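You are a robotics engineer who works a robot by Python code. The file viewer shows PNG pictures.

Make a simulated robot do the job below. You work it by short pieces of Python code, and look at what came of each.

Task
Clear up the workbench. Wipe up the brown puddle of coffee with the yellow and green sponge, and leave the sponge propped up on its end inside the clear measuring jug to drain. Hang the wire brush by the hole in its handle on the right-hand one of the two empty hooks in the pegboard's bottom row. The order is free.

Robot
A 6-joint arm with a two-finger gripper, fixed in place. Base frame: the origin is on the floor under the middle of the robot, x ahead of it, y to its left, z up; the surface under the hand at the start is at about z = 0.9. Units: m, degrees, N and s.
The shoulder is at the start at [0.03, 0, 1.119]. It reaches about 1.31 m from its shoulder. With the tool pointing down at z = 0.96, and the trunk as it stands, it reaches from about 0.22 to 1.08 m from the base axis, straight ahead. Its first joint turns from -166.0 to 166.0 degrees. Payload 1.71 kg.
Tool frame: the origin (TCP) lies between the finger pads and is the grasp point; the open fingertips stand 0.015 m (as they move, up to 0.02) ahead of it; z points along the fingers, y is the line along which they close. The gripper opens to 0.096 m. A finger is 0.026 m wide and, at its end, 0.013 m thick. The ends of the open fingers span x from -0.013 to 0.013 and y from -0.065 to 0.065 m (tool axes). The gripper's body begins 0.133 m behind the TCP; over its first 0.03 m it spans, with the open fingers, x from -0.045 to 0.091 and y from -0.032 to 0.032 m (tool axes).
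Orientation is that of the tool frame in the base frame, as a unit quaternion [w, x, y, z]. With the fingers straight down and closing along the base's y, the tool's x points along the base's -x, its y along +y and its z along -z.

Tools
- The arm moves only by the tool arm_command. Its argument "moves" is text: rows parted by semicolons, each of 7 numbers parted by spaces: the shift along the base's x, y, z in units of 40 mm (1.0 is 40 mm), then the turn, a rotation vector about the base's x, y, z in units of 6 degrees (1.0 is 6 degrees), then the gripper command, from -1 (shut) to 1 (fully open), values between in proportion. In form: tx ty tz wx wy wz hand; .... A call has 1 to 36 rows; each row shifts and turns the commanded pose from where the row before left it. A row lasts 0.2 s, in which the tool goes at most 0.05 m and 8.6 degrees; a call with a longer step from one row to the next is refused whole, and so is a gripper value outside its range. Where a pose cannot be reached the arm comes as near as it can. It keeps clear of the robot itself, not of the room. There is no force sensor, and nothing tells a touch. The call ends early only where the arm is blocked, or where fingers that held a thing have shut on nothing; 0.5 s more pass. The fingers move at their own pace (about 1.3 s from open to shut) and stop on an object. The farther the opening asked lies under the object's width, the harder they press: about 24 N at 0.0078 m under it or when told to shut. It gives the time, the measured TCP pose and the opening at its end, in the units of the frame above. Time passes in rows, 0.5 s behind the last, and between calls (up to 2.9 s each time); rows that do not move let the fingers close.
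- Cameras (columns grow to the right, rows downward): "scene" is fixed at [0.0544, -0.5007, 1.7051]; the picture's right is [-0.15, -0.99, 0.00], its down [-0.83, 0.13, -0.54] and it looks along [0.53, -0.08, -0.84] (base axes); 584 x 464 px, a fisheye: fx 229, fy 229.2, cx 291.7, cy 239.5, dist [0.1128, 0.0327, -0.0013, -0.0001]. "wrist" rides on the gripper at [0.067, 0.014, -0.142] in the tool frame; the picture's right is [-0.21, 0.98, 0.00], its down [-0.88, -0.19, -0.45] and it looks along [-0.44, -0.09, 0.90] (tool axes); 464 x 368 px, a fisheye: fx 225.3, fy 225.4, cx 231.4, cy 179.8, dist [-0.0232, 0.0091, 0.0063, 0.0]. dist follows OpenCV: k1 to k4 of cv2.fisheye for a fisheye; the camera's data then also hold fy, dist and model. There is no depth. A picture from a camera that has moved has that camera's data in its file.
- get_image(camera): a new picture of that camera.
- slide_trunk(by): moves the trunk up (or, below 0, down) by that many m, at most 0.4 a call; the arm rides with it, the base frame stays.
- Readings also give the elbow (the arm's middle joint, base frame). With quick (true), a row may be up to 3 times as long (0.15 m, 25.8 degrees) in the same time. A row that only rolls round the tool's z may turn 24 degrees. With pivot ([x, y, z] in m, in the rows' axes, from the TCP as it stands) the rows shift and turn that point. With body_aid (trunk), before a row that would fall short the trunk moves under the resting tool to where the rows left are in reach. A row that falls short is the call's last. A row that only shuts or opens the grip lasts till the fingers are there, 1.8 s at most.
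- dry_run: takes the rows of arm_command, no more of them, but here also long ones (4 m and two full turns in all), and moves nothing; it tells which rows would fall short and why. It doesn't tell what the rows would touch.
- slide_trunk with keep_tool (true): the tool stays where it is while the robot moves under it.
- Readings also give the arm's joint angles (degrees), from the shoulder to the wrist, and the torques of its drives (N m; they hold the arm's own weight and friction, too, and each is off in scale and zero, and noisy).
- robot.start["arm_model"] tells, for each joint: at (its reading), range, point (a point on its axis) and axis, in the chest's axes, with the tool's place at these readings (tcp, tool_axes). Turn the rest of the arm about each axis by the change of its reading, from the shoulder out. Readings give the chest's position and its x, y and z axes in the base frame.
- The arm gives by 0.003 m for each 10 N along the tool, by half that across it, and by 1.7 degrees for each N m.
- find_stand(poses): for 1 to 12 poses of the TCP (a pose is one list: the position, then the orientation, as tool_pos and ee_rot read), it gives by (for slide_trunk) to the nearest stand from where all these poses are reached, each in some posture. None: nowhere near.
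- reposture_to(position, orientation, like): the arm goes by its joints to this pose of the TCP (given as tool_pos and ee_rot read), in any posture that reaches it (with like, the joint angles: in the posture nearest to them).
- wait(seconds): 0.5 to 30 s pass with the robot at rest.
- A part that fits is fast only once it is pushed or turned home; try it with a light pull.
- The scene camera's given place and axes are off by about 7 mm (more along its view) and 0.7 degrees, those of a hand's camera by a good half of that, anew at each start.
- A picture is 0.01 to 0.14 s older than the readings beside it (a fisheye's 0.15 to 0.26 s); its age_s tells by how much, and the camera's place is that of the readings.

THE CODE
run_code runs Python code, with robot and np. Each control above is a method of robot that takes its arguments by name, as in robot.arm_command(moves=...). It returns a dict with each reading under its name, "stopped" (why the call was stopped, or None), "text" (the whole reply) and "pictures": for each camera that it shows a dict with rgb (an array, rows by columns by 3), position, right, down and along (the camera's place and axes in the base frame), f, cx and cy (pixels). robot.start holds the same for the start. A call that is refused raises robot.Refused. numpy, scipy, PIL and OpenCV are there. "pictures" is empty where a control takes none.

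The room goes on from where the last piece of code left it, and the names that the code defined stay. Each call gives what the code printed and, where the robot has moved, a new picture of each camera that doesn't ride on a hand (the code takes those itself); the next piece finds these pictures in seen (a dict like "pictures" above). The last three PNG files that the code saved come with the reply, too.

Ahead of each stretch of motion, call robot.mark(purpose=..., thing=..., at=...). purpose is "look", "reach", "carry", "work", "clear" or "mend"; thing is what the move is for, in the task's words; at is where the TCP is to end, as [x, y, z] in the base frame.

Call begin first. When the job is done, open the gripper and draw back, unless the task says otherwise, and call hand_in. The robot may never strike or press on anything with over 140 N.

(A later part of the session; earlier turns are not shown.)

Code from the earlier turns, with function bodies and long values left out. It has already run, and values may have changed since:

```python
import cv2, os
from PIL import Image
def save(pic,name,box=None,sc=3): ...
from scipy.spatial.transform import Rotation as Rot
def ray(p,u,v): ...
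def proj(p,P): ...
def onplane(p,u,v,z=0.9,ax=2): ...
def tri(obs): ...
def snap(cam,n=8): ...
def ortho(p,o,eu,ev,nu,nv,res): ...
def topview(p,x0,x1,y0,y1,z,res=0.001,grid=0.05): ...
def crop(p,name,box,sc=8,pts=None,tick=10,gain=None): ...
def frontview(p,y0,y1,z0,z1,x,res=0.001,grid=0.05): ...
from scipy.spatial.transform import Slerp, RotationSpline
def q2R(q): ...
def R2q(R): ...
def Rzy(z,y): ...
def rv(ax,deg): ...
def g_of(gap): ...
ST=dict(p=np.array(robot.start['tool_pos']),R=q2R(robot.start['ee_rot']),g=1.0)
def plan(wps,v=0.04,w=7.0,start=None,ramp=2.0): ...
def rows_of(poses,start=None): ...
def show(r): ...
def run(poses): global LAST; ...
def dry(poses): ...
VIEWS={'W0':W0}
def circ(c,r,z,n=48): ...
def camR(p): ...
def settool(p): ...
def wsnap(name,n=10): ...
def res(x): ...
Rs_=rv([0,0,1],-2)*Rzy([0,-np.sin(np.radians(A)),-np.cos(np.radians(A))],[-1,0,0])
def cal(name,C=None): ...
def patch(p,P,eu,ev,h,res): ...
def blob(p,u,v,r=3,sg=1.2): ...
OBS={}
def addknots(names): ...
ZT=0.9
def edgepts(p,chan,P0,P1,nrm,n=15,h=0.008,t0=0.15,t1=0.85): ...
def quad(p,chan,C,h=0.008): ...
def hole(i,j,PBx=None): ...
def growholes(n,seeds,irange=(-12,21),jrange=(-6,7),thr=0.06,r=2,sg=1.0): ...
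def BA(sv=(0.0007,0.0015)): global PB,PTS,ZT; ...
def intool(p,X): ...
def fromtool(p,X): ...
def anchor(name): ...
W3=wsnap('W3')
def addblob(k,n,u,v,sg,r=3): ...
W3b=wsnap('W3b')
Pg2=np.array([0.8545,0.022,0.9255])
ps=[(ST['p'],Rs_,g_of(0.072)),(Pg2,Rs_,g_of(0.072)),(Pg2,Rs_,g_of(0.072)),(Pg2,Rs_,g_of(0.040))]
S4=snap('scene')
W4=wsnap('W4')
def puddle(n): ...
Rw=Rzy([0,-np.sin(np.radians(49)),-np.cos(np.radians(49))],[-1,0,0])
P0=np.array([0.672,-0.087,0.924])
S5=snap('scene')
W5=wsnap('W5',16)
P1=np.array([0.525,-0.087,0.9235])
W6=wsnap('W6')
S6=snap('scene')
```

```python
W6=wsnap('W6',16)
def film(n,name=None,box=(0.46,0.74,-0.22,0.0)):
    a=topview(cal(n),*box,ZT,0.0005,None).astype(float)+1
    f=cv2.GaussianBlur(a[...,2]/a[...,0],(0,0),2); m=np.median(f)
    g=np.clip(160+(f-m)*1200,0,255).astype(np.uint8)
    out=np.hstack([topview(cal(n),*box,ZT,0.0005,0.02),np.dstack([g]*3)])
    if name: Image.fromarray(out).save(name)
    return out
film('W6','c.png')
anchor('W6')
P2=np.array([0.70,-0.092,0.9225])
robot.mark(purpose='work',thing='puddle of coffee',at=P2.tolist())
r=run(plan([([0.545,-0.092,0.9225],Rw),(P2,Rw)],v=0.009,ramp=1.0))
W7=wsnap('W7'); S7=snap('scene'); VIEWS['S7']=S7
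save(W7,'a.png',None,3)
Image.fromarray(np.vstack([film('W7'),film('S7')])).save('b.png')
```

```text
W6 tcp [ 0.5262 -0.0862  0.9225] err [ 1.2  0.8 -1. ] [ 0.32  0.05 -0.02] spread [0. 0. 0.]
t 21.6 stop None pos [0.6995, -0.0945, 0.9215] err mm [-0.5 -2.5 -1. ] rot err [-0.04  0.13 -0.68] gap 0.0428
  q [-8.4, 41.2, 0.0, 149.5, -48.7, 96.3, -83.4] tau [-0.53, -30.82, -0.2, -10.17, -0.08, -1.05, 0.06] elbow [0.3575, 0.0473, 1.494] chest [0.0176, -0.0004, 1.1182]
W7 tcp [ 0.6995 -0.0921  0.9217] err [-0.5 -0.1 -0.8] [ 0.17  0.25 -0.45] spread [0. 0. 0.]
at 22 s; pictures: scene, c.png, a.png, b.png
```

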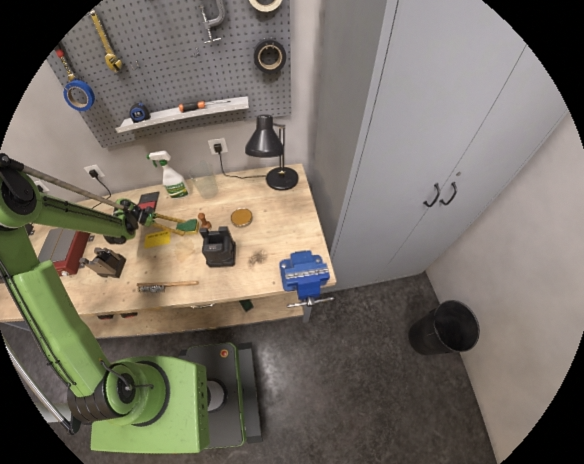

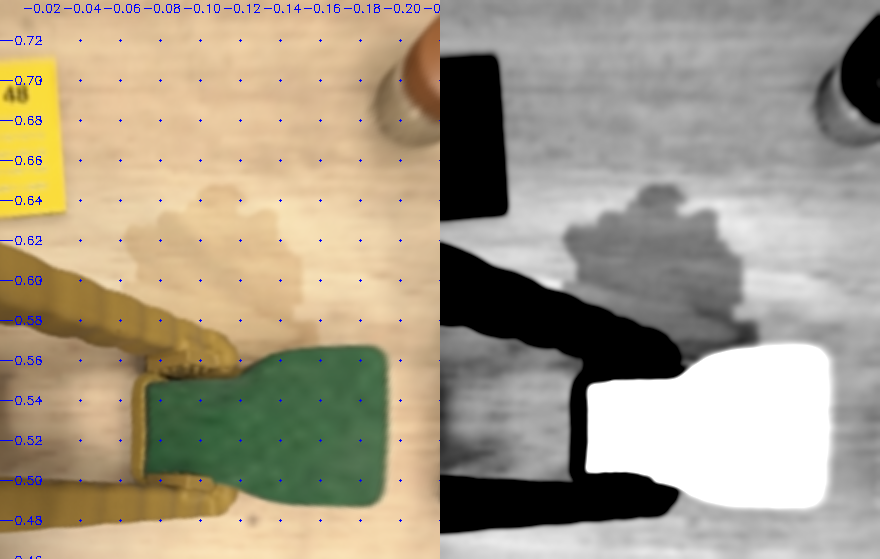

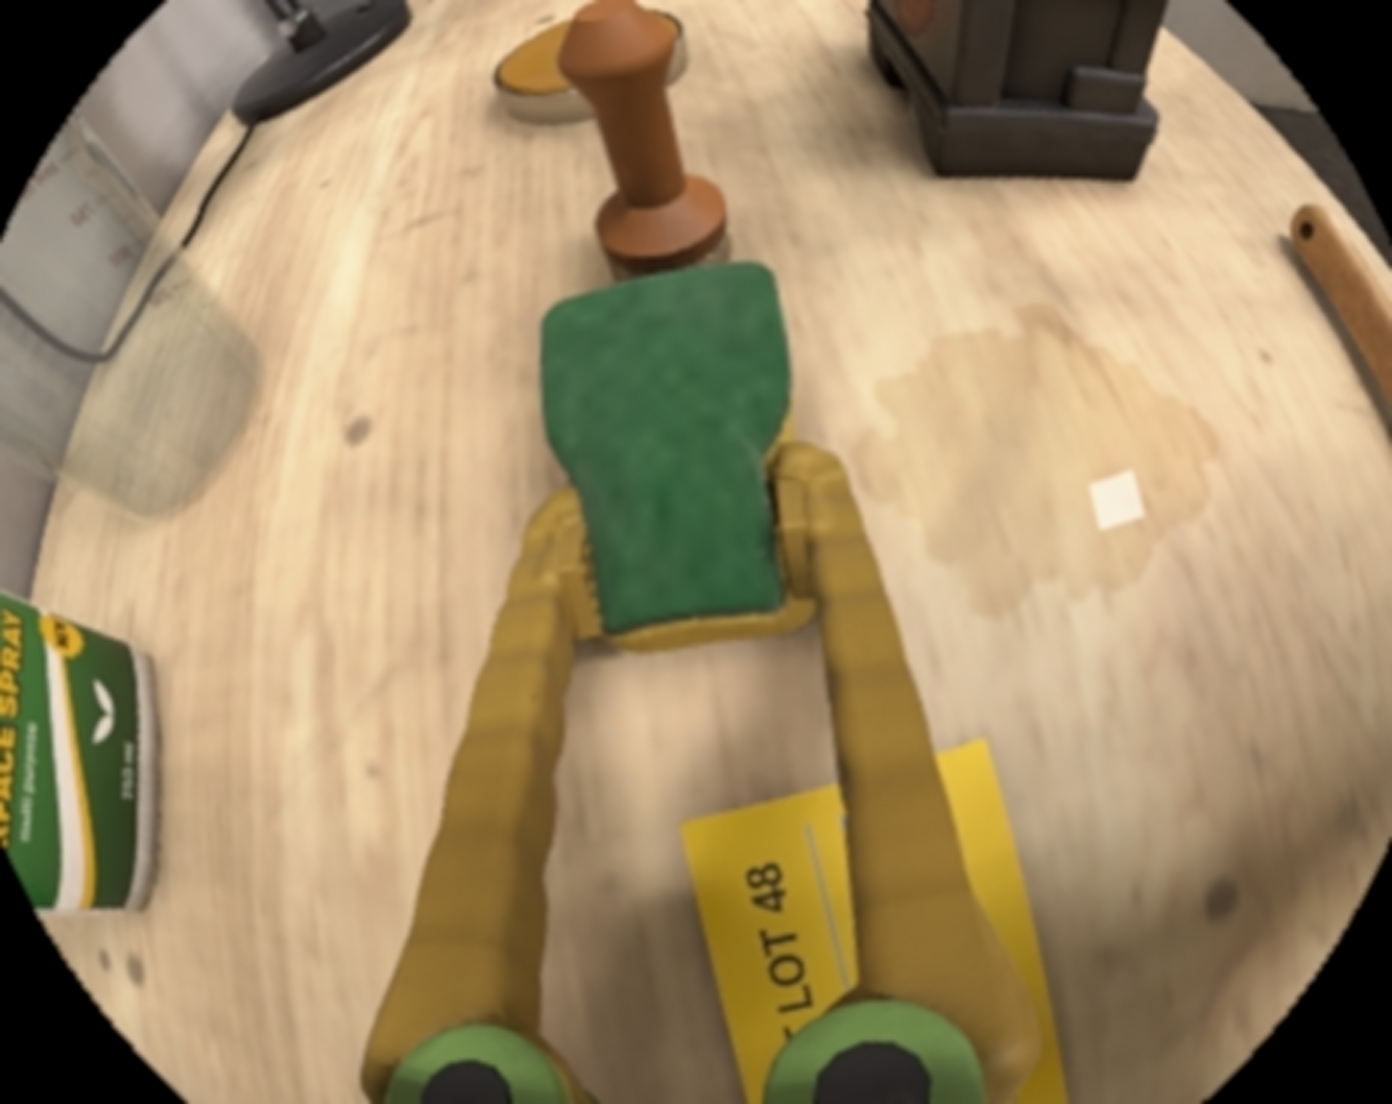

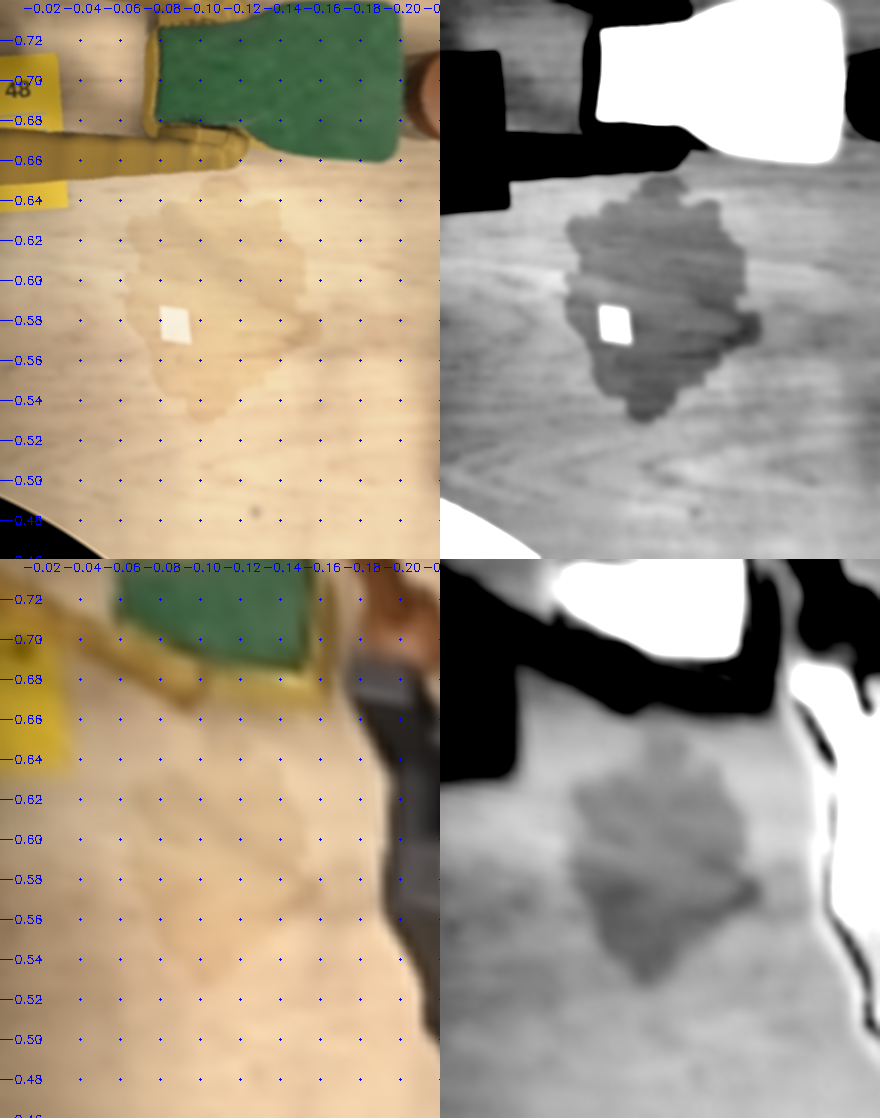

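```python
W7=wsnap('W7',16); S7=snap('scene',20); VIEWS['S7']=S7
def samp(n,x0,x1,y0,y1):
    return topview(cal(n),x0,x1,y0,y1,ZT,0.001,None).reshape(-1,3).astype(float).mean(0)
for n in ['S0','S6','S7','W6','W7']:
    a=samp(n,0.607,0.625,-0.13,-0.085); b=samp(n,0.61,0.63,-0.175,-0.158); c=samp(n,0.61,0.625,-0.056,-0.045)
    print(n,np.round(a,1),np.round(b,1),np.round(c,1),np.round(a/b,3),round((a[2]/a[0])/(b[2]/b[0]),4))
d=np.log(S7['rgb']+1)-np.log(S6['rgb']+1); d=d[...,2]-d[...,0]
crop(dict(rgb=np.dstack([np.clip(128+d*1500,0,255)]*3)),'a.png',(150,220,220,280),12)
a=topview(cal('W7'),0.51,0.67,-0.18,-0.04,ZT,0.0002,None).astype(float)+1
f=cv2.GaussianBlur(a[...,2]/a[...,0],(0,0),4); Image.fromarray(np.clip(128+(f-np.median(f))*1800,0,255).astype(np.uint8)).save('b.png')
```

```text
W7 tcp [ 0.6995 -0.0921  0.9217] err [-0.5 -0.1 -0.8] [ 0.17  0.25 -0.45] spread [0. 0. 0.]
S0 [123.1  70.   29.9] [236.5 208.3 170.3] [224.9 197.  161. ] [0.52  0.336 0.176] 0.3377
S6 [212.1 178.6 136.7] [236.9 209.2 170.7] [218.9 191.  156.1] [0.895 0.854 0.801] 0.8948
S7 [210.6 178.6 138.3] [232.8 203.8 166.4] [200.9 174.6 141.9] [0.905 0.876 0.831] 0.9188
W6 [220.4 188.2 142.6] [242.3 218.  175.4] [228.1 201.7 162.7] [0.91  0.863 0.813] 0.8936
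W7 [219.2 189.2 146.6] [237.8 212.  170.5] [219.2 195.4 161.9] [0.922 0.892 0.86 ] 0.9326
at 22 s; pictures: a.png, b.png
```

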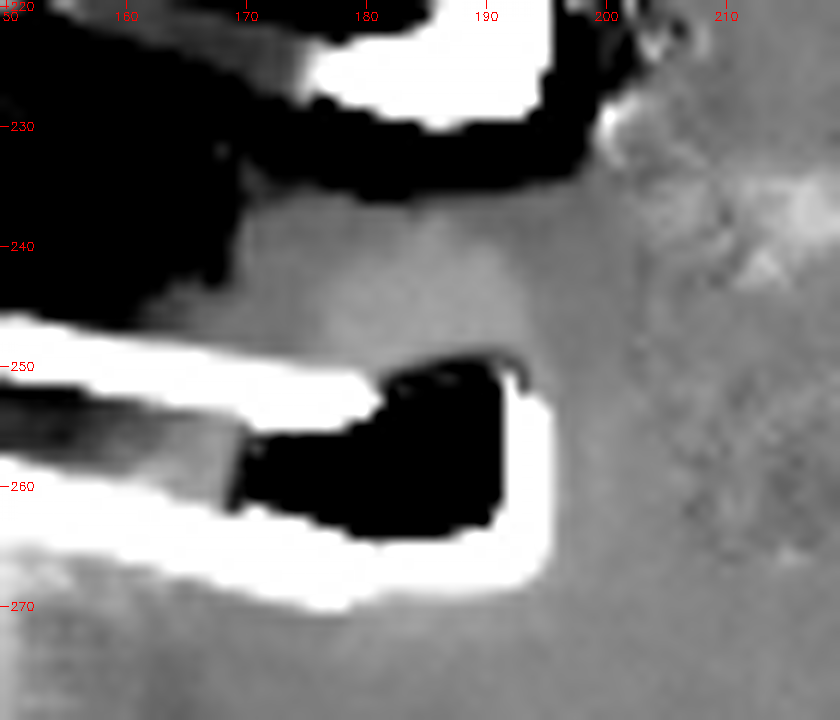

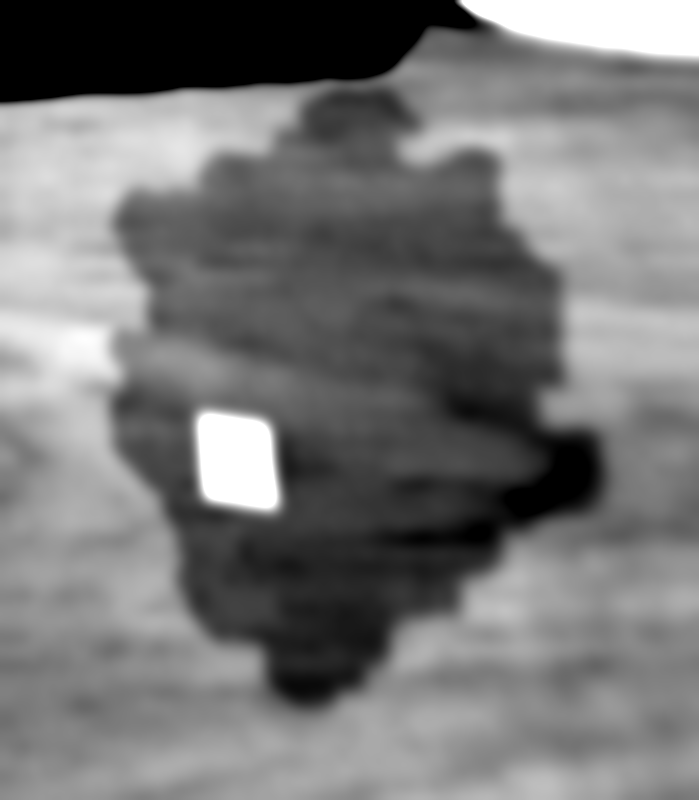

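```python
anchor('W7'); zw=0.9220
P3=np.array([0.70,-0.088,zw])
robot.mark(purpose='work',thing='puddle of coffee',at=P3.tolist())
def ovals(n):
    w=[]
    for i in range(n):
        w+=[([0.64,-0.101,zw],Rw),([0.55,-0.103,zw+.0003],Rw),([0.522,-0.089,zw+.0005],Rw),([0.55,-0.076,zw+.0003],Rw),([0.64,-0.076,zw],Rw)]
        if i<n-1: w+=[([0.668,-0.088,zw],Rw)]
    return w
ps=plan(ovals(2)+[(P3,Rw)],v=0.02,ramp=1.0); print(len(ps))
r=run(ps)
W8=wsnap('W8'); S8=snap('scene'); VIEWS['S8']=S8
save(W8,'a.png',None,3)
Image.fromarray(np.vstack([film('W8'),film('S8')])).save('b.png')
def tint(n):
    a=samp(n,0.607,0.625,-0.13,-0.085); b=samp(n,0.61,0.63,-0.175,-0.158); print(n,round((a[2]/a[0])/(b[2]/b[0]),4))
tint('S8'); tint('W8')
```

```text
35
t 29.1 stop None pos [0.6982, -0.0901, 0.9202] err mm [-1.8 -2.1 -1.8] rot err [-0.22  0.07 -0.03] gap 0.0428
  q [-8.8, 41.2, 0.0, 149.8, -49.0, 96.3, -83.5] tau [0.83, -29.45, -0.11, -10.16, -0.36, -0.95, 0.05] elbow [0.3524, 0.0509, 1.495] chest [0.0173, -0.0003, 1.1182]
W8 tcp [ 0.6992 -0.0888  0.9208] err [-0.8 -0.8 -1.2] [-0.16  0.34  0.  ] spread [0. 0. 0.]
S8 0.9518
W8 0.9671
at 29 s; pictures: scene, a.png, b.png
```

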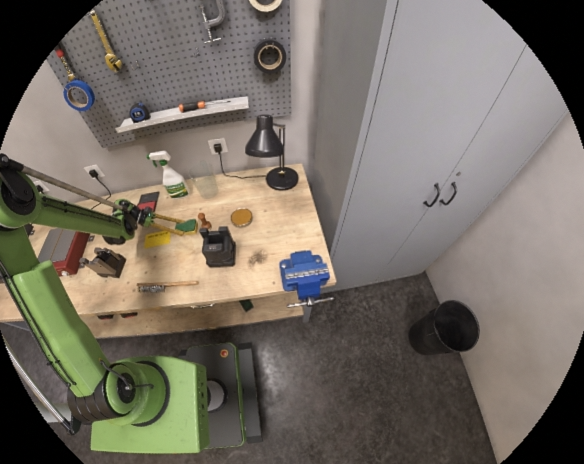

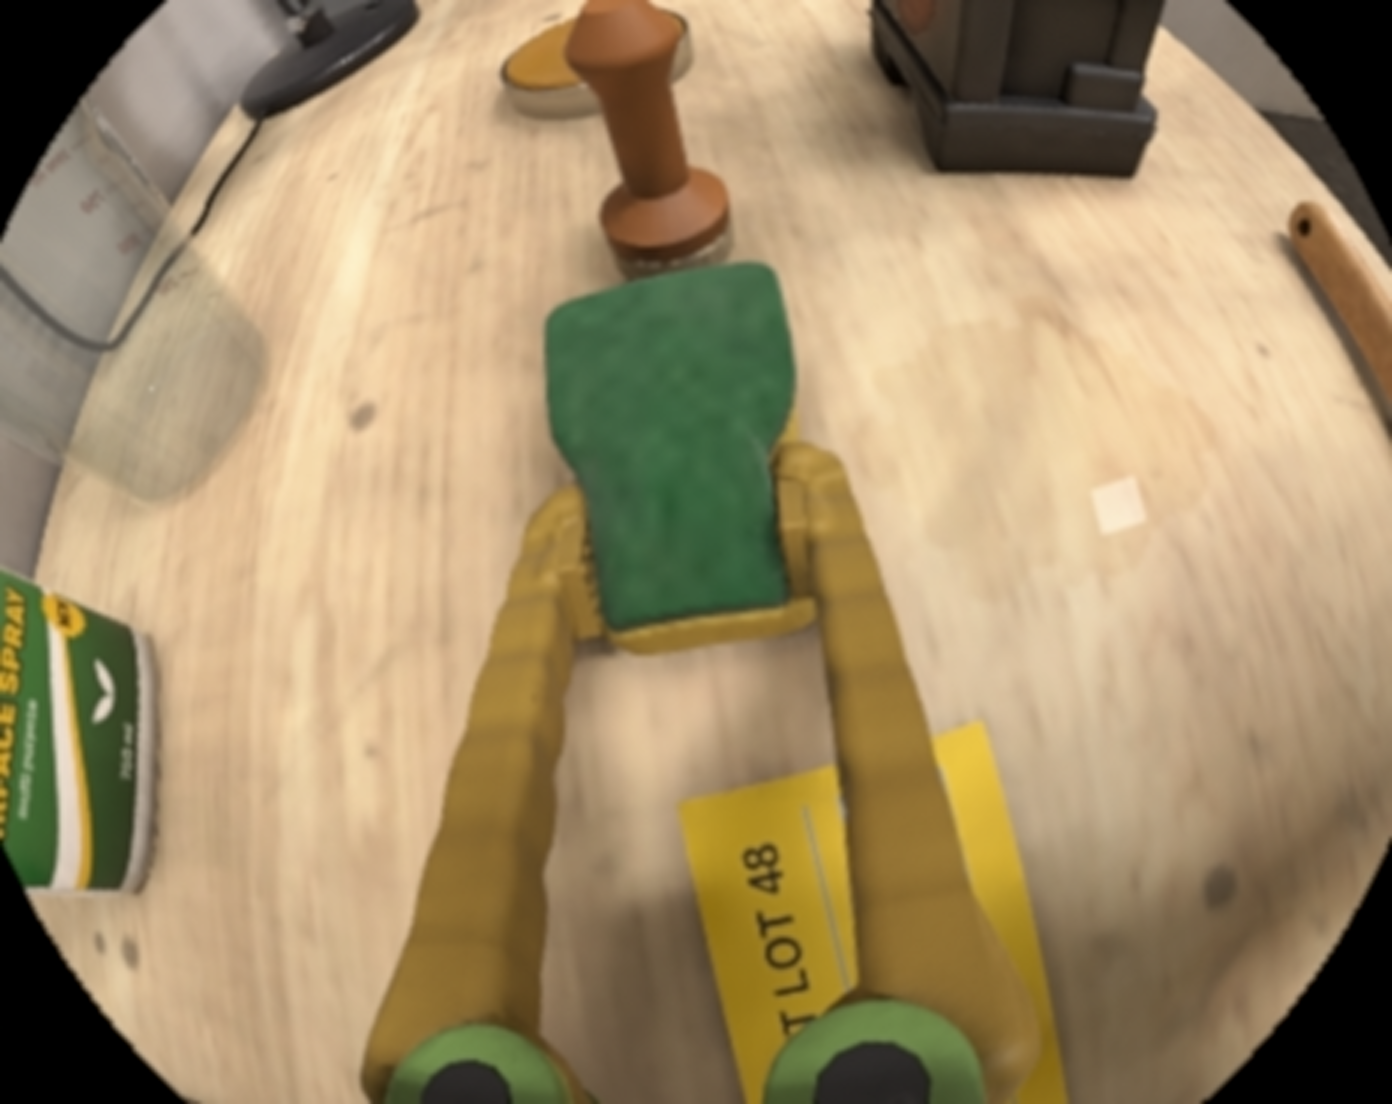

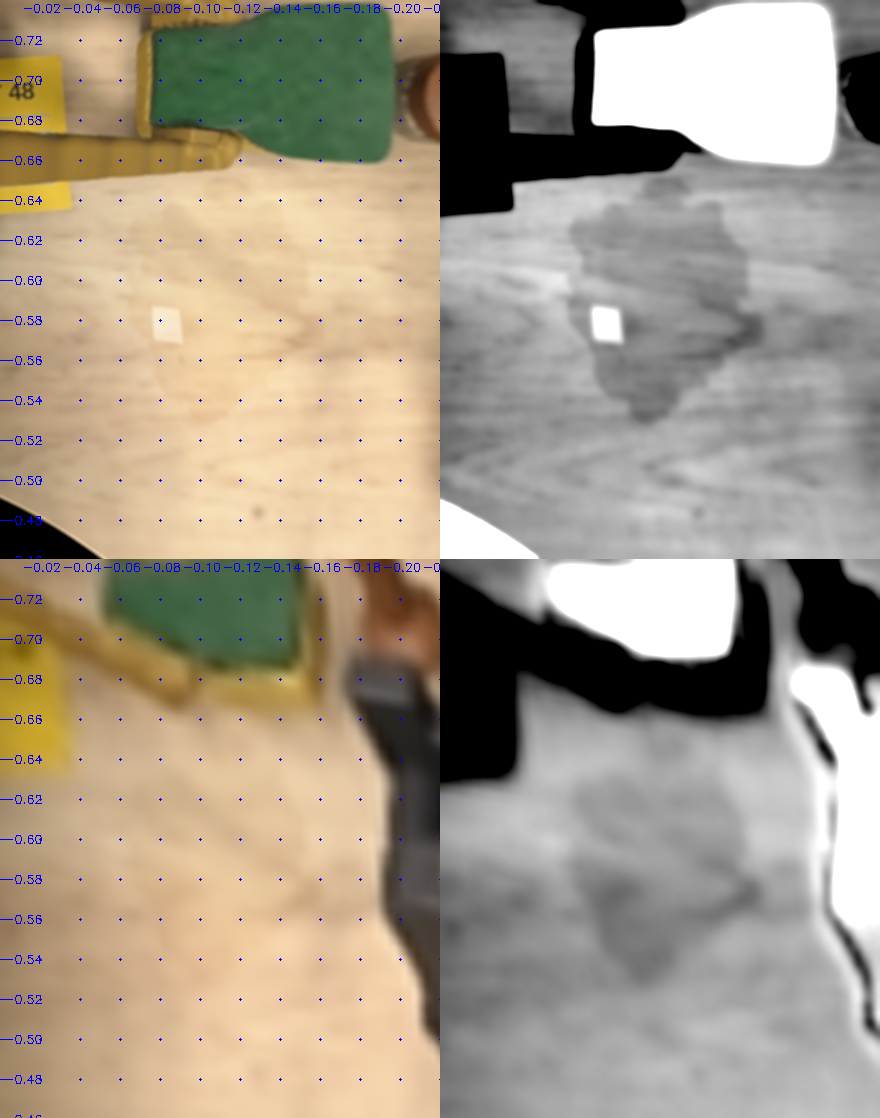

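```python
W8=wsnap('W8',16)
SIZE={'k9':0.0022,'k12':0.0016,'k13':0.0016,'k14':0.0016,'k15':0.0013}
def autoknots(n,r=4,verbose=True):
    p=cal(n); got=[]
    for k,P in PTS.items():
        if k[0]!='k' or k[1]=='c': continue
        uv=proj(p,P); d=np.linalg.norm(P-p['position'])
        if np.linalg.norm(uv-[p['cx'],p['cy']])>225 and n[0]=='W': continue
        b=blob(p,*uv,r=r,sg=max(1.0,SIZE.get(k,0.0028)*225/d))
        if b and 0.025<b[2]<0.25:
            q=int(0.007*225/d)+1; w=p['rgb'][max(int(b[1])-q,0):int(b[1])+q+1,max(int(b[0])-q,0):int(b[0])+q+1]
            if (w[...,2]/(w[...,0]+1)).min()>0.55 and (w[...,1]/(w[...,0]+1)).max()<1: OBS[k][n]=b[:2]; got.append((k,np.round(np.array(b[:2])-uv,1).tolist()))
    if verbose: print(n,got)
PTS['k14']=onplane(cal('W6'),836/3-.3,411/3-.3,ZT); OBS['k14']={}
PTS['k15']=onplane(cal('W8'),371/3-.3,751/3-.3,ZT); OBS['k15']={}
for n in ['W4','W5','W6','W7','W8']: autoknots(n)
for k in OBS: OBS[k].pop('W2',None); OBS[k].pop('W3',None)
# card corners by corner refinement
def cardcorner(n,i):
    p=cal(n); C=np.array([PTS['kc%d'%j] for j in range(4)]); ch=p['rgb'][...,2]/(p['rgb'][...,0]+1); L=[]
    for j in (i-1,(i+1)%4):
        d=C[j]-C[i]; d/=np.linalg.norm(d); E=edgepts(p,ch,C[i]+d*0.004,C[i]+d*0.022,np.array([d[1],-d[0],0]),h=0.005,t0=0,t1=1)
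        m=E.mean(0); nn=np.array([d[1],-d[0]]); L.append((nn,nn@m[:2]))
    X=np.array([*np.linalg.solve([L[0][0],L[1][0]],[L[0][1],L[1][1]]),C[i][2]]); OBS['kc%d'%i][n]=tuple(proj(p,X)); print(n,i,np.round((X-C[i])*1e3,1))
for n,i in [('W4',0),('W4',1),('W4',2),('W5',1),('W6',1),('W6',2),('W7',1),('W8',1),('W1',1),('W1',3)]: cardcorner(n,i)
for n,u,v in [('W5',1264,231),('W7',1306,229),('W8',1303,226),('W6',964,235),('W1',991,165)]: addblob('hole',n,u/3-.3,v/3-.3,1.5)
BA()
print('hole',PTS['hole'])
JP=[0.918,-0.211,0.060,1.04,0.046]
def jugpts(J): return np.vstack([circ(J[:2],J[4],ZT+0.002,36),circ(J[:2],J[2],J[3],36)])
a=crop(cal('W8'),None,(0,20,110,190),5,pts=jugpts(JP),gain=1.6); b=crop(cal('W4'),None,(105,0,215,170),5,pts=jugpts(JP),gain=1.6)
Image.fromarray(np.hstack([a,b])).save('a.png')
crop(cal('W1'),'b.png',(90,130,200,225),8,pts=jugpts(JP),gain=2)
```

```text
W8 tcp [ 0.6992 -0.0888  0.9208] err [-0.8 -0.8 -1.2] [-0.16  0.34  0.  ] spread [0. 0. 0.]
W4 [('k0', [0.1, -1.4]), ('k8', [-1.0, -1.5]), ('k9', [-0.8, -1.4]), ('k11', [-1.2, -1.8]), ('k12', [-2.0, -0.9]), ('k15', [0.5, -1.2])]
W5 [('k0', [2.0, 0.2]), ('k2', [-0.1, 1.5]), ('k14', [-2.4, -0.2]), ('k15', [3.1, 0.9])]
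W6 [('k0', [1.0, 0.6]), ('k14', [-0.2, 0.0]), ('k15', [2.0, 2.4])]
W7 [('k0', [-1.5, 1.0]), ('k14', [-3.0, -0.8]), ('k15', [-0.8, 2.1])]
W8 [('k0', [-0.2, -0.4]), ('k2', [-0.9, 1.6]), ('k14', [-3.3, -1.6]), ('k15', [0.3, 0.0])]
W4 0 [-1.8  0.7  0. ]
W4 1 [-2.  -1.8  0. ]
W4 2 [-2.7 -1.7  0. ]
W5 1 [-1.8  1.3  0. ]
W6 1 [-1.3  2.9  0. ]
W6 2 [-2.3  3.1  0. ]
W7 1 [1.8 2.2 0. ]
W8 1 [0.7 0.5 0. ]
W1 1 [-0.2  0.4  0. ]
W1 3 [-0.2  0.6  0. ]
wrist [ 3.1 -0.5  2. ] [0.1  0.14 0.24] sd [1.3 1.1 2.7] [0.1  0.07 0.12]
scene [-3.6  8.2 -4.4] [ 0.13 -0.03  1.03]
ZT 0.8993 0.0025 PB [ 1.02626 -0.31564  1.48972  0.02546 -0.00373] [2.19e-03 1.79e-03 2.64e-03 6.00e-05 2.90e-03]
  W0 [-0.2 -0.   0.4] [-0.03  0.03  0.09]
  W1 [ 0.3  0.8 -0.8] [ 0.06 -0.05 -0.03]
  W4 [ 0.1  0.4 -0.7] [-0.03 -0.06 -0.06]
  W5 [0.9 0.  1.9] [0.03 0.01 0.05]
  W6 [ 2.4 -1.1 -0.4] [-0.02 -0.06  0.02]
  W7 [-2.2 -0.9 -0.2] [-0.01  0.03 -0.06]
  W8 [-1.1  0.7  0.3] [-0.02  0.06 -0.01]
{'S0': 0.15, 'W0': 0.14, 'W1': 0.11, 'W4': 0.07, 'W5': 0.08, 'W6': 0.23, 'W7': 0.07, 'W8': 0.07, 'hS2': 0.14, 'hW0': 0.15}
hole [ 0.42555721 -0.1770565   0.91515871]
at 29 s; pictures: a.png, b.png
```

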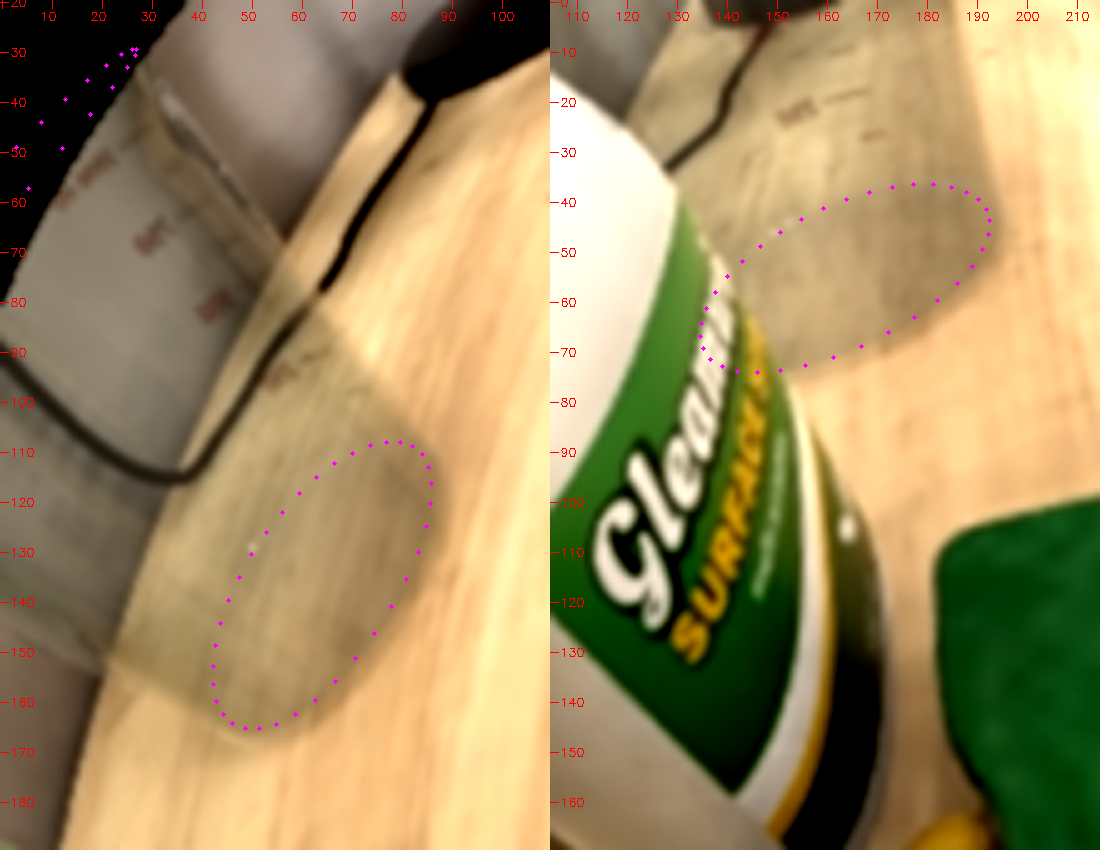

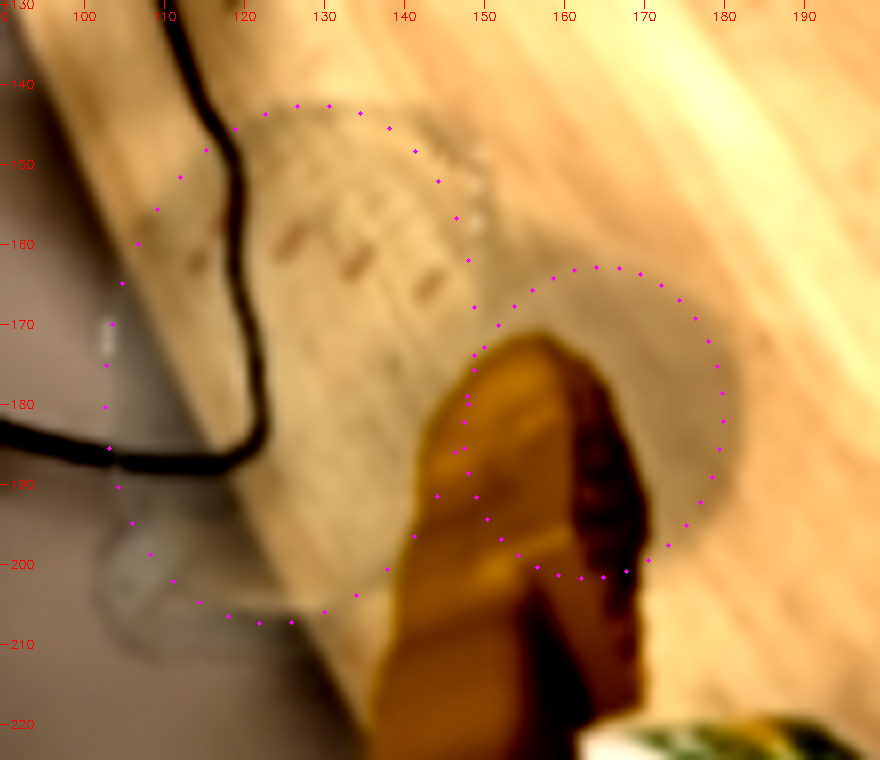

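```python
s0,w0=cal('S0'),cal('W0')
print('shelf RF bottom',tri([(s0,248.3,107.3),(w0,174,272.7)]),'RB',tri([(s0,247.5,96),(w0,185,292)]))
print('shelf LF top',tri([(s0,115,127.5),(w0,351,246.5)]),'LF bottom',tri([(s0,117.5,132.5),(w0,349,242.3)]),'LB',tri([(s0,124,119),(w0,346,264.5)]))
def Rj(b): return Rzy([np.sin(np.radians(b)),0,-np.cos(np.radians(b))],[0,1,0])
anchor('W8')
PH=np.array([0.908,-0.211,1.135])
ps=plan([([0.712,-0.092,0.985],Slerp([0,1],Rot.concatenate([Rw,Rj(33)]))(0.12)),([0.79,-0.165,1.11],Slerp([0,1],Rot.concatenate([Rw,Rj(33)]))(0.65)),(PH,Rj(33))],v=0.035,w=8)
ps+=[ps[-1]]
print(len(ps)); d=dry(ps)
Lt=Rw.inv().apply([0,-1,0]); Nt=Rw.inv().apply([0,0,1])
SPC=np.array([l*Lt+n*Nt+np.array([0,w,0]) for l in(-0.022,0.073) for n in(-0.026,0.004) for w in(-0.032,0.032)])
for q,Q,g in ps:
    c=Q.apply(SPC)+q; print(np.round(q,3),np.round(c.min(0),3),np.round(c.max(0),3),'wrist',np.round(q+Q.apply([0,0,-0.252]),2))
```

```text
shelf RF bottom (array([ 0.92398481, -0.47129386,  1.30051605]), [array([-0.01,  0.02]), array([-0.01,  0.02])]) RB (array([ 1.02584657, -0.47170733,  1.30358096]), [array([-0.05,  0.11]), array([-0.07,  0.12])])
shelf LF top (array([0.92357314, 0.06526481, 1.32296696]), [array([-0.19,  0.17]), array([-0.23,  0.26])]) LF bottom (array([0.93143276, 0.07133096, 1.29671566]), [array([-0.07,  0.06]), array([-0.08,  0.09])]) LB (array([1.02522392, 0.06933805, 1.30607805]), [array([-0.06,  0.06]), array([-0.07,  0.08])])
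18
every row is in reach
[ 0.701 -0.089  0.934] [ 0.667 -0.163  0.906] [ 0.734 -0.066  0.939] wrist [0.7 0.1 1.1]
[ 0.707 -0.09   0.963] [ 0.668 -0.166  0.929] [ 0.742 -0.063  0.971] wrist [0.71 0.09 1.14]
[ 0.714 -0.093  0.99 ] [ 0.67  -0.17   0.949] [ 0.753 -0.062  1.002] wrist [0.72 0.07 1.18]
[ 0.721 -0.097  1.012] [ 0.674 -0.176  0.963] [ 0.763 -0.063  1.027] wrist [0.72 0.05 1.22]
[ 0.729 -0.104  1.031] [ 0.678 -0.183  0.976] [ 0.773 -0.067  1.05 ] wrist [0.73 0.03 1.25]
[ 0.737 -0.113  1.05 ] [ 0.685 -0.191  0.988] [ 0.782 -0.073  1.071] wrist [0.73 0.   1.27]
[ 0.746 -0.124  1.066] [ 0.692 -0.2    0.999] [ 0.792 -0.082  1.089] wrist [ 0.73 -0.02  1.3 ]
[ 0.756 -0.135  1.08 ] [ 0.702 -0.209  1.009] [ 0.802 -0.091  1.106] wrist [ 0.73 -0.05  1.32]
[ 0.766 -0.146  1.093] [ 0.714 -0.217  1.017] [ 0.813 -0.101  1.119] wrist [ 0.73 -0.07  1.33]
[ 0.778 -0.156  1.103] [ 0.728 -0.223  1.024] [ 0.824 -0.112  1.131] wrist [ 0.73 -0.1   1.34]
[ 0.791 -0.166  1.111] [ 0.745 -0.228  1.03 ] [ 0.835 -0.121  1.139] wrist [ 0.73 -0.12  1.35]
[ 0.807 -0.174  1.117] [ 0.765 -0.232  1.035] [ 0.85  -0.131  1.146] wrist [ 0.74 -0.14  1.36]
[ 0.827 -0.183  1.124] [ 0.79  -0.235  1.041] [ 0.867 -0.142  1.151] wrist [ 0.74 -0.16  1.36]
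[ 0.849 -0.192  1.129] [ 0.819 -0.238  1.047] [ 0.886 -0.152  1.155] wrist [ 0.75 -0.18  1.36]
[ 0.874 -0.2    1.133] [ 0.85  -0.24   1.053] [ 0.908 -0.164  1.158] wrist [ 0.76 -0.19  1.36]
[ 0.897 -0.208  1.135] [ 0.88  -0.242  1.057] [ 0.928 -0.174  1.158] wrist [ 0.77 -0.21  1.35]
[ 0.908 -0.211  1.135] [ 0.894 -0.243  1.059] [ 0.937 -0.179  1.157] wrist [ 0.77 -0.21  1.35]
[ 0.908 -0.211  1.135] [ 0.894 -0.243  1.059] [ 0.937 -0.179  1.157] wrist [ 0.77 -0.21  1.35]
at 29 s; pictures: scene
```

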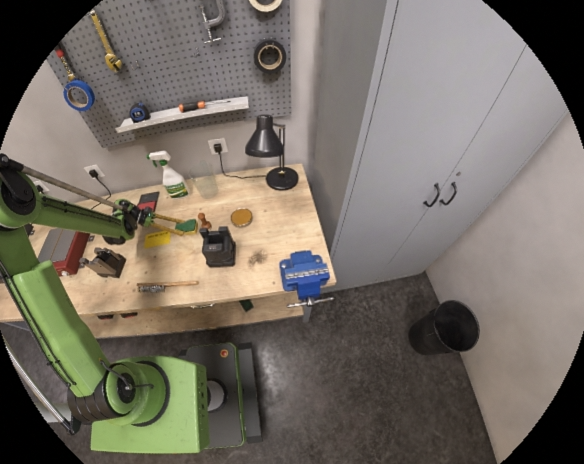

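```python
sl=Slerp([0,1],Rot.concatenate([Rw,Rj(33)]))
robot.mark(purpose='carry',thing='yellow and green sponge',at=[0.915,-0.211,1.0])
ps=plan([([0.714,-0.088,0.995],sl(0.1)),([0.795,-0.16,1.135],sl(0.65)),(PH,Rj(33))],v=0.035,w=8)
ps+=[ps[-1]]
r=run(ps)
W9=wsnap('W9',16); S9=snap('scene'); VIEWS['S9']=S9
save(W9,'a.png',None,3)
crop(S9,'b.png',(110,70,250,280),5)
tint('S9')
```

```text
t 33.0 stop None pos [0.9096, -0.2132, 1.1353] err mm [ 1.6 -2.2  0.3] rot err [-0.01  0.01 -0.36] gap 0.042
  q [16.4, 28.3, 0.0, 115.7, 10.4, 57.6, -19.0] tau [0.68, -34.21, -0.55, -17.03, 0.06, -0.75, -0.11] elbow [0.2585, -0.066, 1.5582] chest [0.0178, -0.0003, 1.1182]
W9 tcp [ 0.9105 -0.2127  1.1374] err [ 2.5 -1.7  2.4] [-0.15 -0.19 -0.26] spread [0. 0. 0.]
S9 0.969
at 33 s; pictures: scene, a.png, b.png
```

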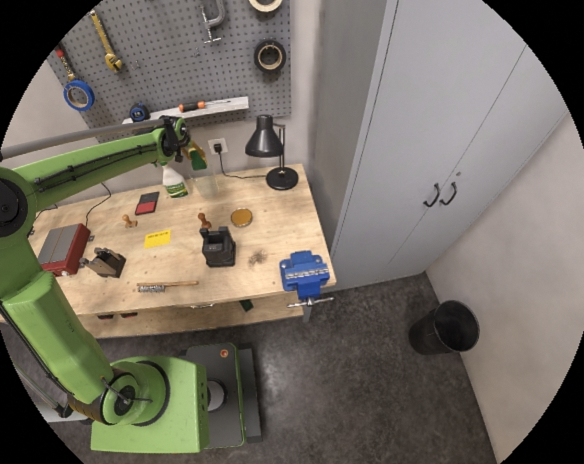

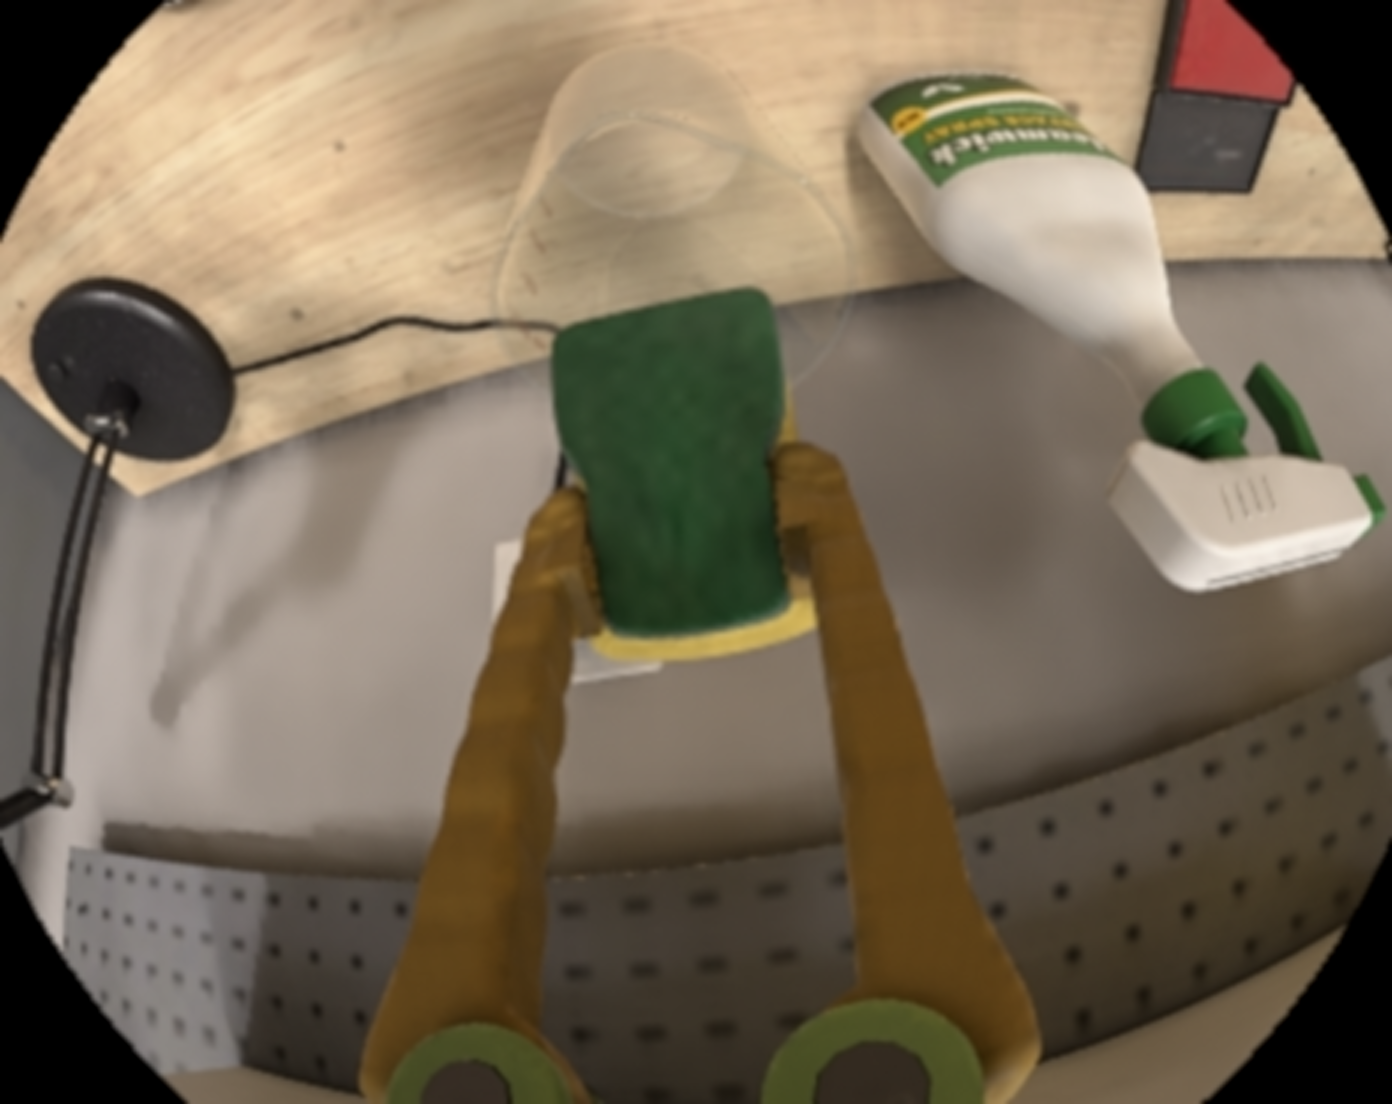

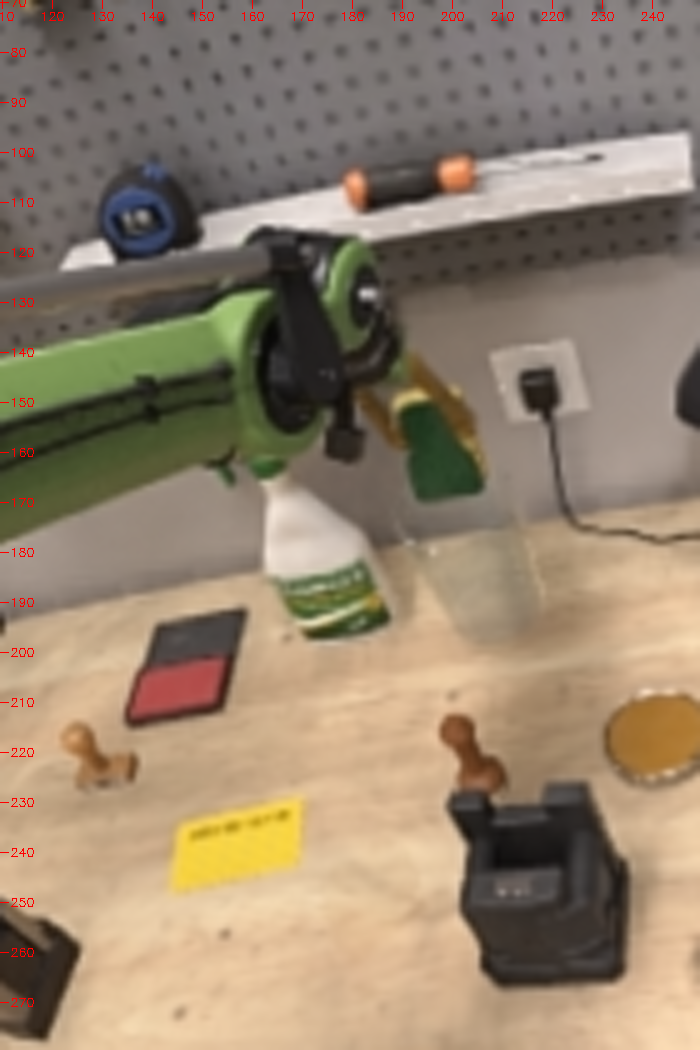

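```python
W9=wsnap('W9',30); p=cal('W9')
def enh(p,s=6,g=5):
    q=dict(p); a=np.asarray(p['rgb'],np.float32); q['rgb']=np.clip(128+(a-cv2.GaussianBlur(a,(0,0),s))*g,0,255); return q
Image.fromarray(np.hstack([topview(enh(p),0.83,0.99,-0.29,-0.13,1.038,0.00025,0.02),topview(enh(p),0.83,0.99,-0.29,-0.13,0.903,0.00025,0.02)])).save('a.png')
Image.fromarray(np.hstack([topview(enh(cal('W1')),0.83,0.99,-0.29,-0.13,1.038,0.00025,0.02),topview(enh(cal('S0')),0.83,0.99,-0.29,-0.13,1.038,0.00025,0.02)])).save('b.png')
a=crop(cal('S9'),None,(170,130,225,185),11,pts=fromtool(p,SPC)); b=crop(p,None,(150,80,301,231),4,pts=fromtool(p,SPC))
Image.fromarray(np.hstack([a[:604],b])).save('c.png')
```

```text
W9 tcp [ 0.9105 -0.2127  1.1374] err [ 2.5 -1.7  2.4] [-0.15 -0.19 -0.26] spread [0. 0. 0.]
at 33 s; pictures: a.png, b.png, c.png
```

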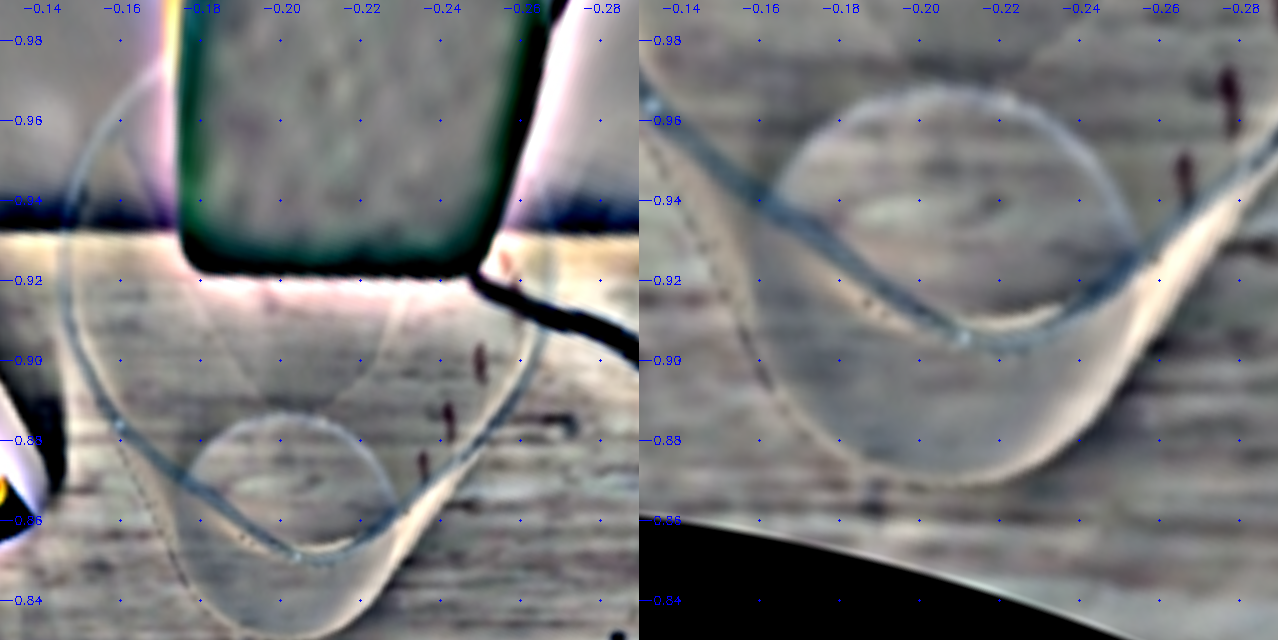

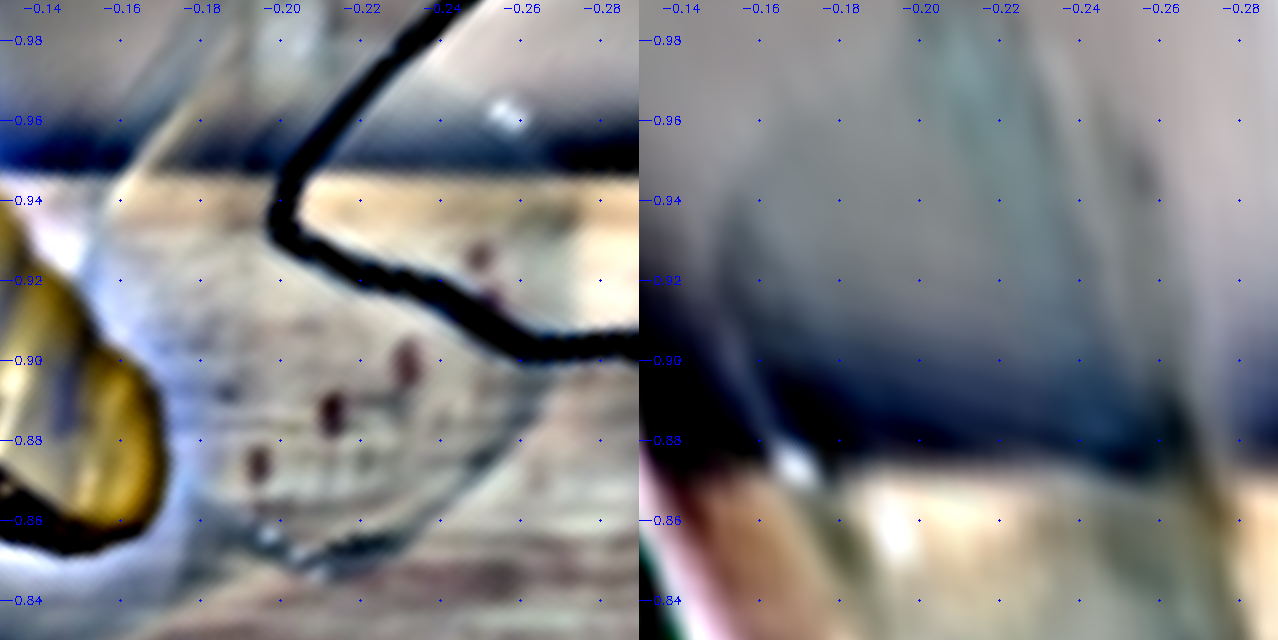

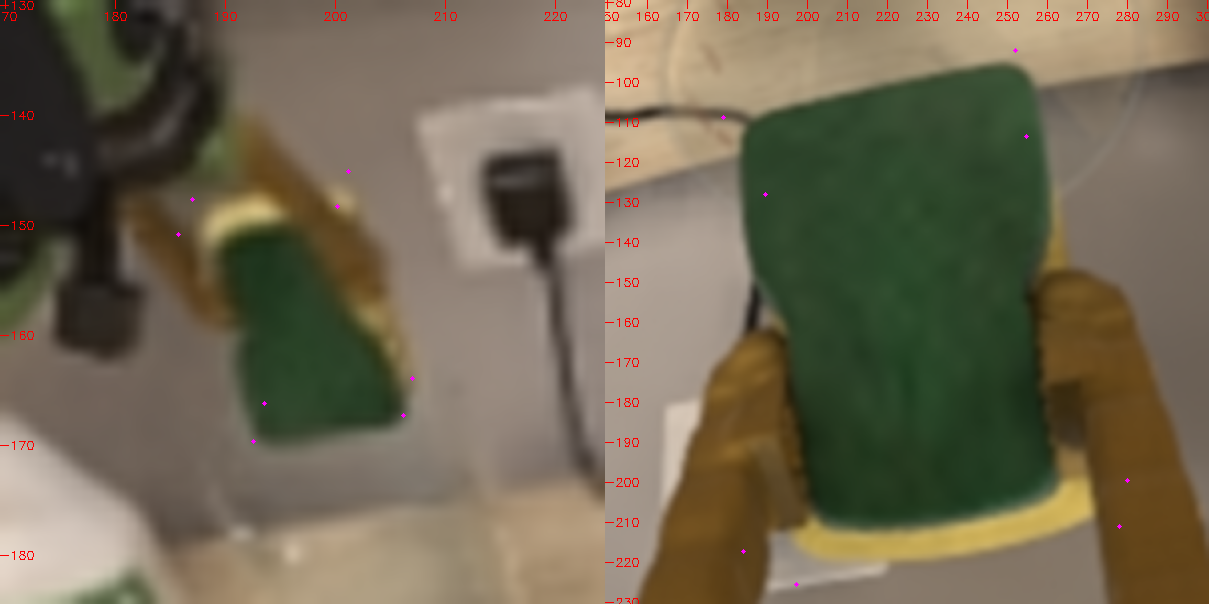

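```python
def fing(gap):
    zs=np.linspace(-0.133,0.006,30); yo=np.interp(zs,[-0.133,0.006],[0.028,gap/2+0.0155])
    P=[[sx*(0.010 if z<-0.02 else 0.012),sy*y,z] for z,y in zip(zs,yo) for sx in(-1,1) for sy in(-1,1)]
    P+=[[sx*0.010,sy*(gap/2+0.014),0.018] for sx in(-1,1) for sy in(-1,1)]
    return np.array(P)
SPC=np.array([l*Lt+n*Nt+np.array([0,w,0]) for l in(-0.021,0.072) for n in(-0.027,0.002) for w in(-0.031,0.031)])
def clr(P):
    m=P[:,2]<1.046
    if not m.any(): return 1
    return (np.interp(P[m,2],[0.904,1.044],[0.044,0.057])-np.hypot(P[m,0],P[m,1])).min()
for z in [0.982,0.99,0.995,1.0,1.005,1.01,1.02]:
    best=max((min(clr(Rj(b).apply(fing(0.067))+[o,0,z]),clr(Rj(b).apply(SPC)+[o,0,z])+0.001),b,o) for b in range(18,42) for o in np.arange(-0.015,0.016,0.001))
    c,b,o=best; print(z,np.round(best,4),'sponge',round(clr(Rj(b).apply(SPC)+[o,0,z]),4),'closed',round(clr(Rj(b).apply(fing(0.043))+[o,0,z]),4),'bottom',round((Rj(b).apply(SPC)[:,2]).min()+z,4))
```

```text
0.982 [ 3.e-04  2.e+01 -1.e-03] sponge 0.0028 closed 0.0099 bottom 0.9051
0.99 [ 1.e-03  2.e+01 -1.e-03] sponge 0.0036 closed 0.0118 bottom 0.9131
0.995 [ 1.5e-03  2.0e+01 -1.0e-03] sponge 0.004 closed 0.0127 bottom 0.9181
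1.0 [ 2.e-03  2.e+01 -1.e-03] sponge 0.0045 closed 0.0133 bottom 0.9231
1.005 [ 2.4e-03  2.0e+01 -1.0e-03] sponge 0.005 closed 0.0138 bottom 0.9281
1.01 [ 2.9e-03  2.0e+01 -1.0e-03] sponge 0.0054 closed 0.0142 bottom 0.9331
1.02 [ 3.8e-03  2.0e+01 -1.0e-03] sponge 0.0064 closed 0.0152 bottom 0.9431
at 33 s; pictures: none, as the robot has not moved
```

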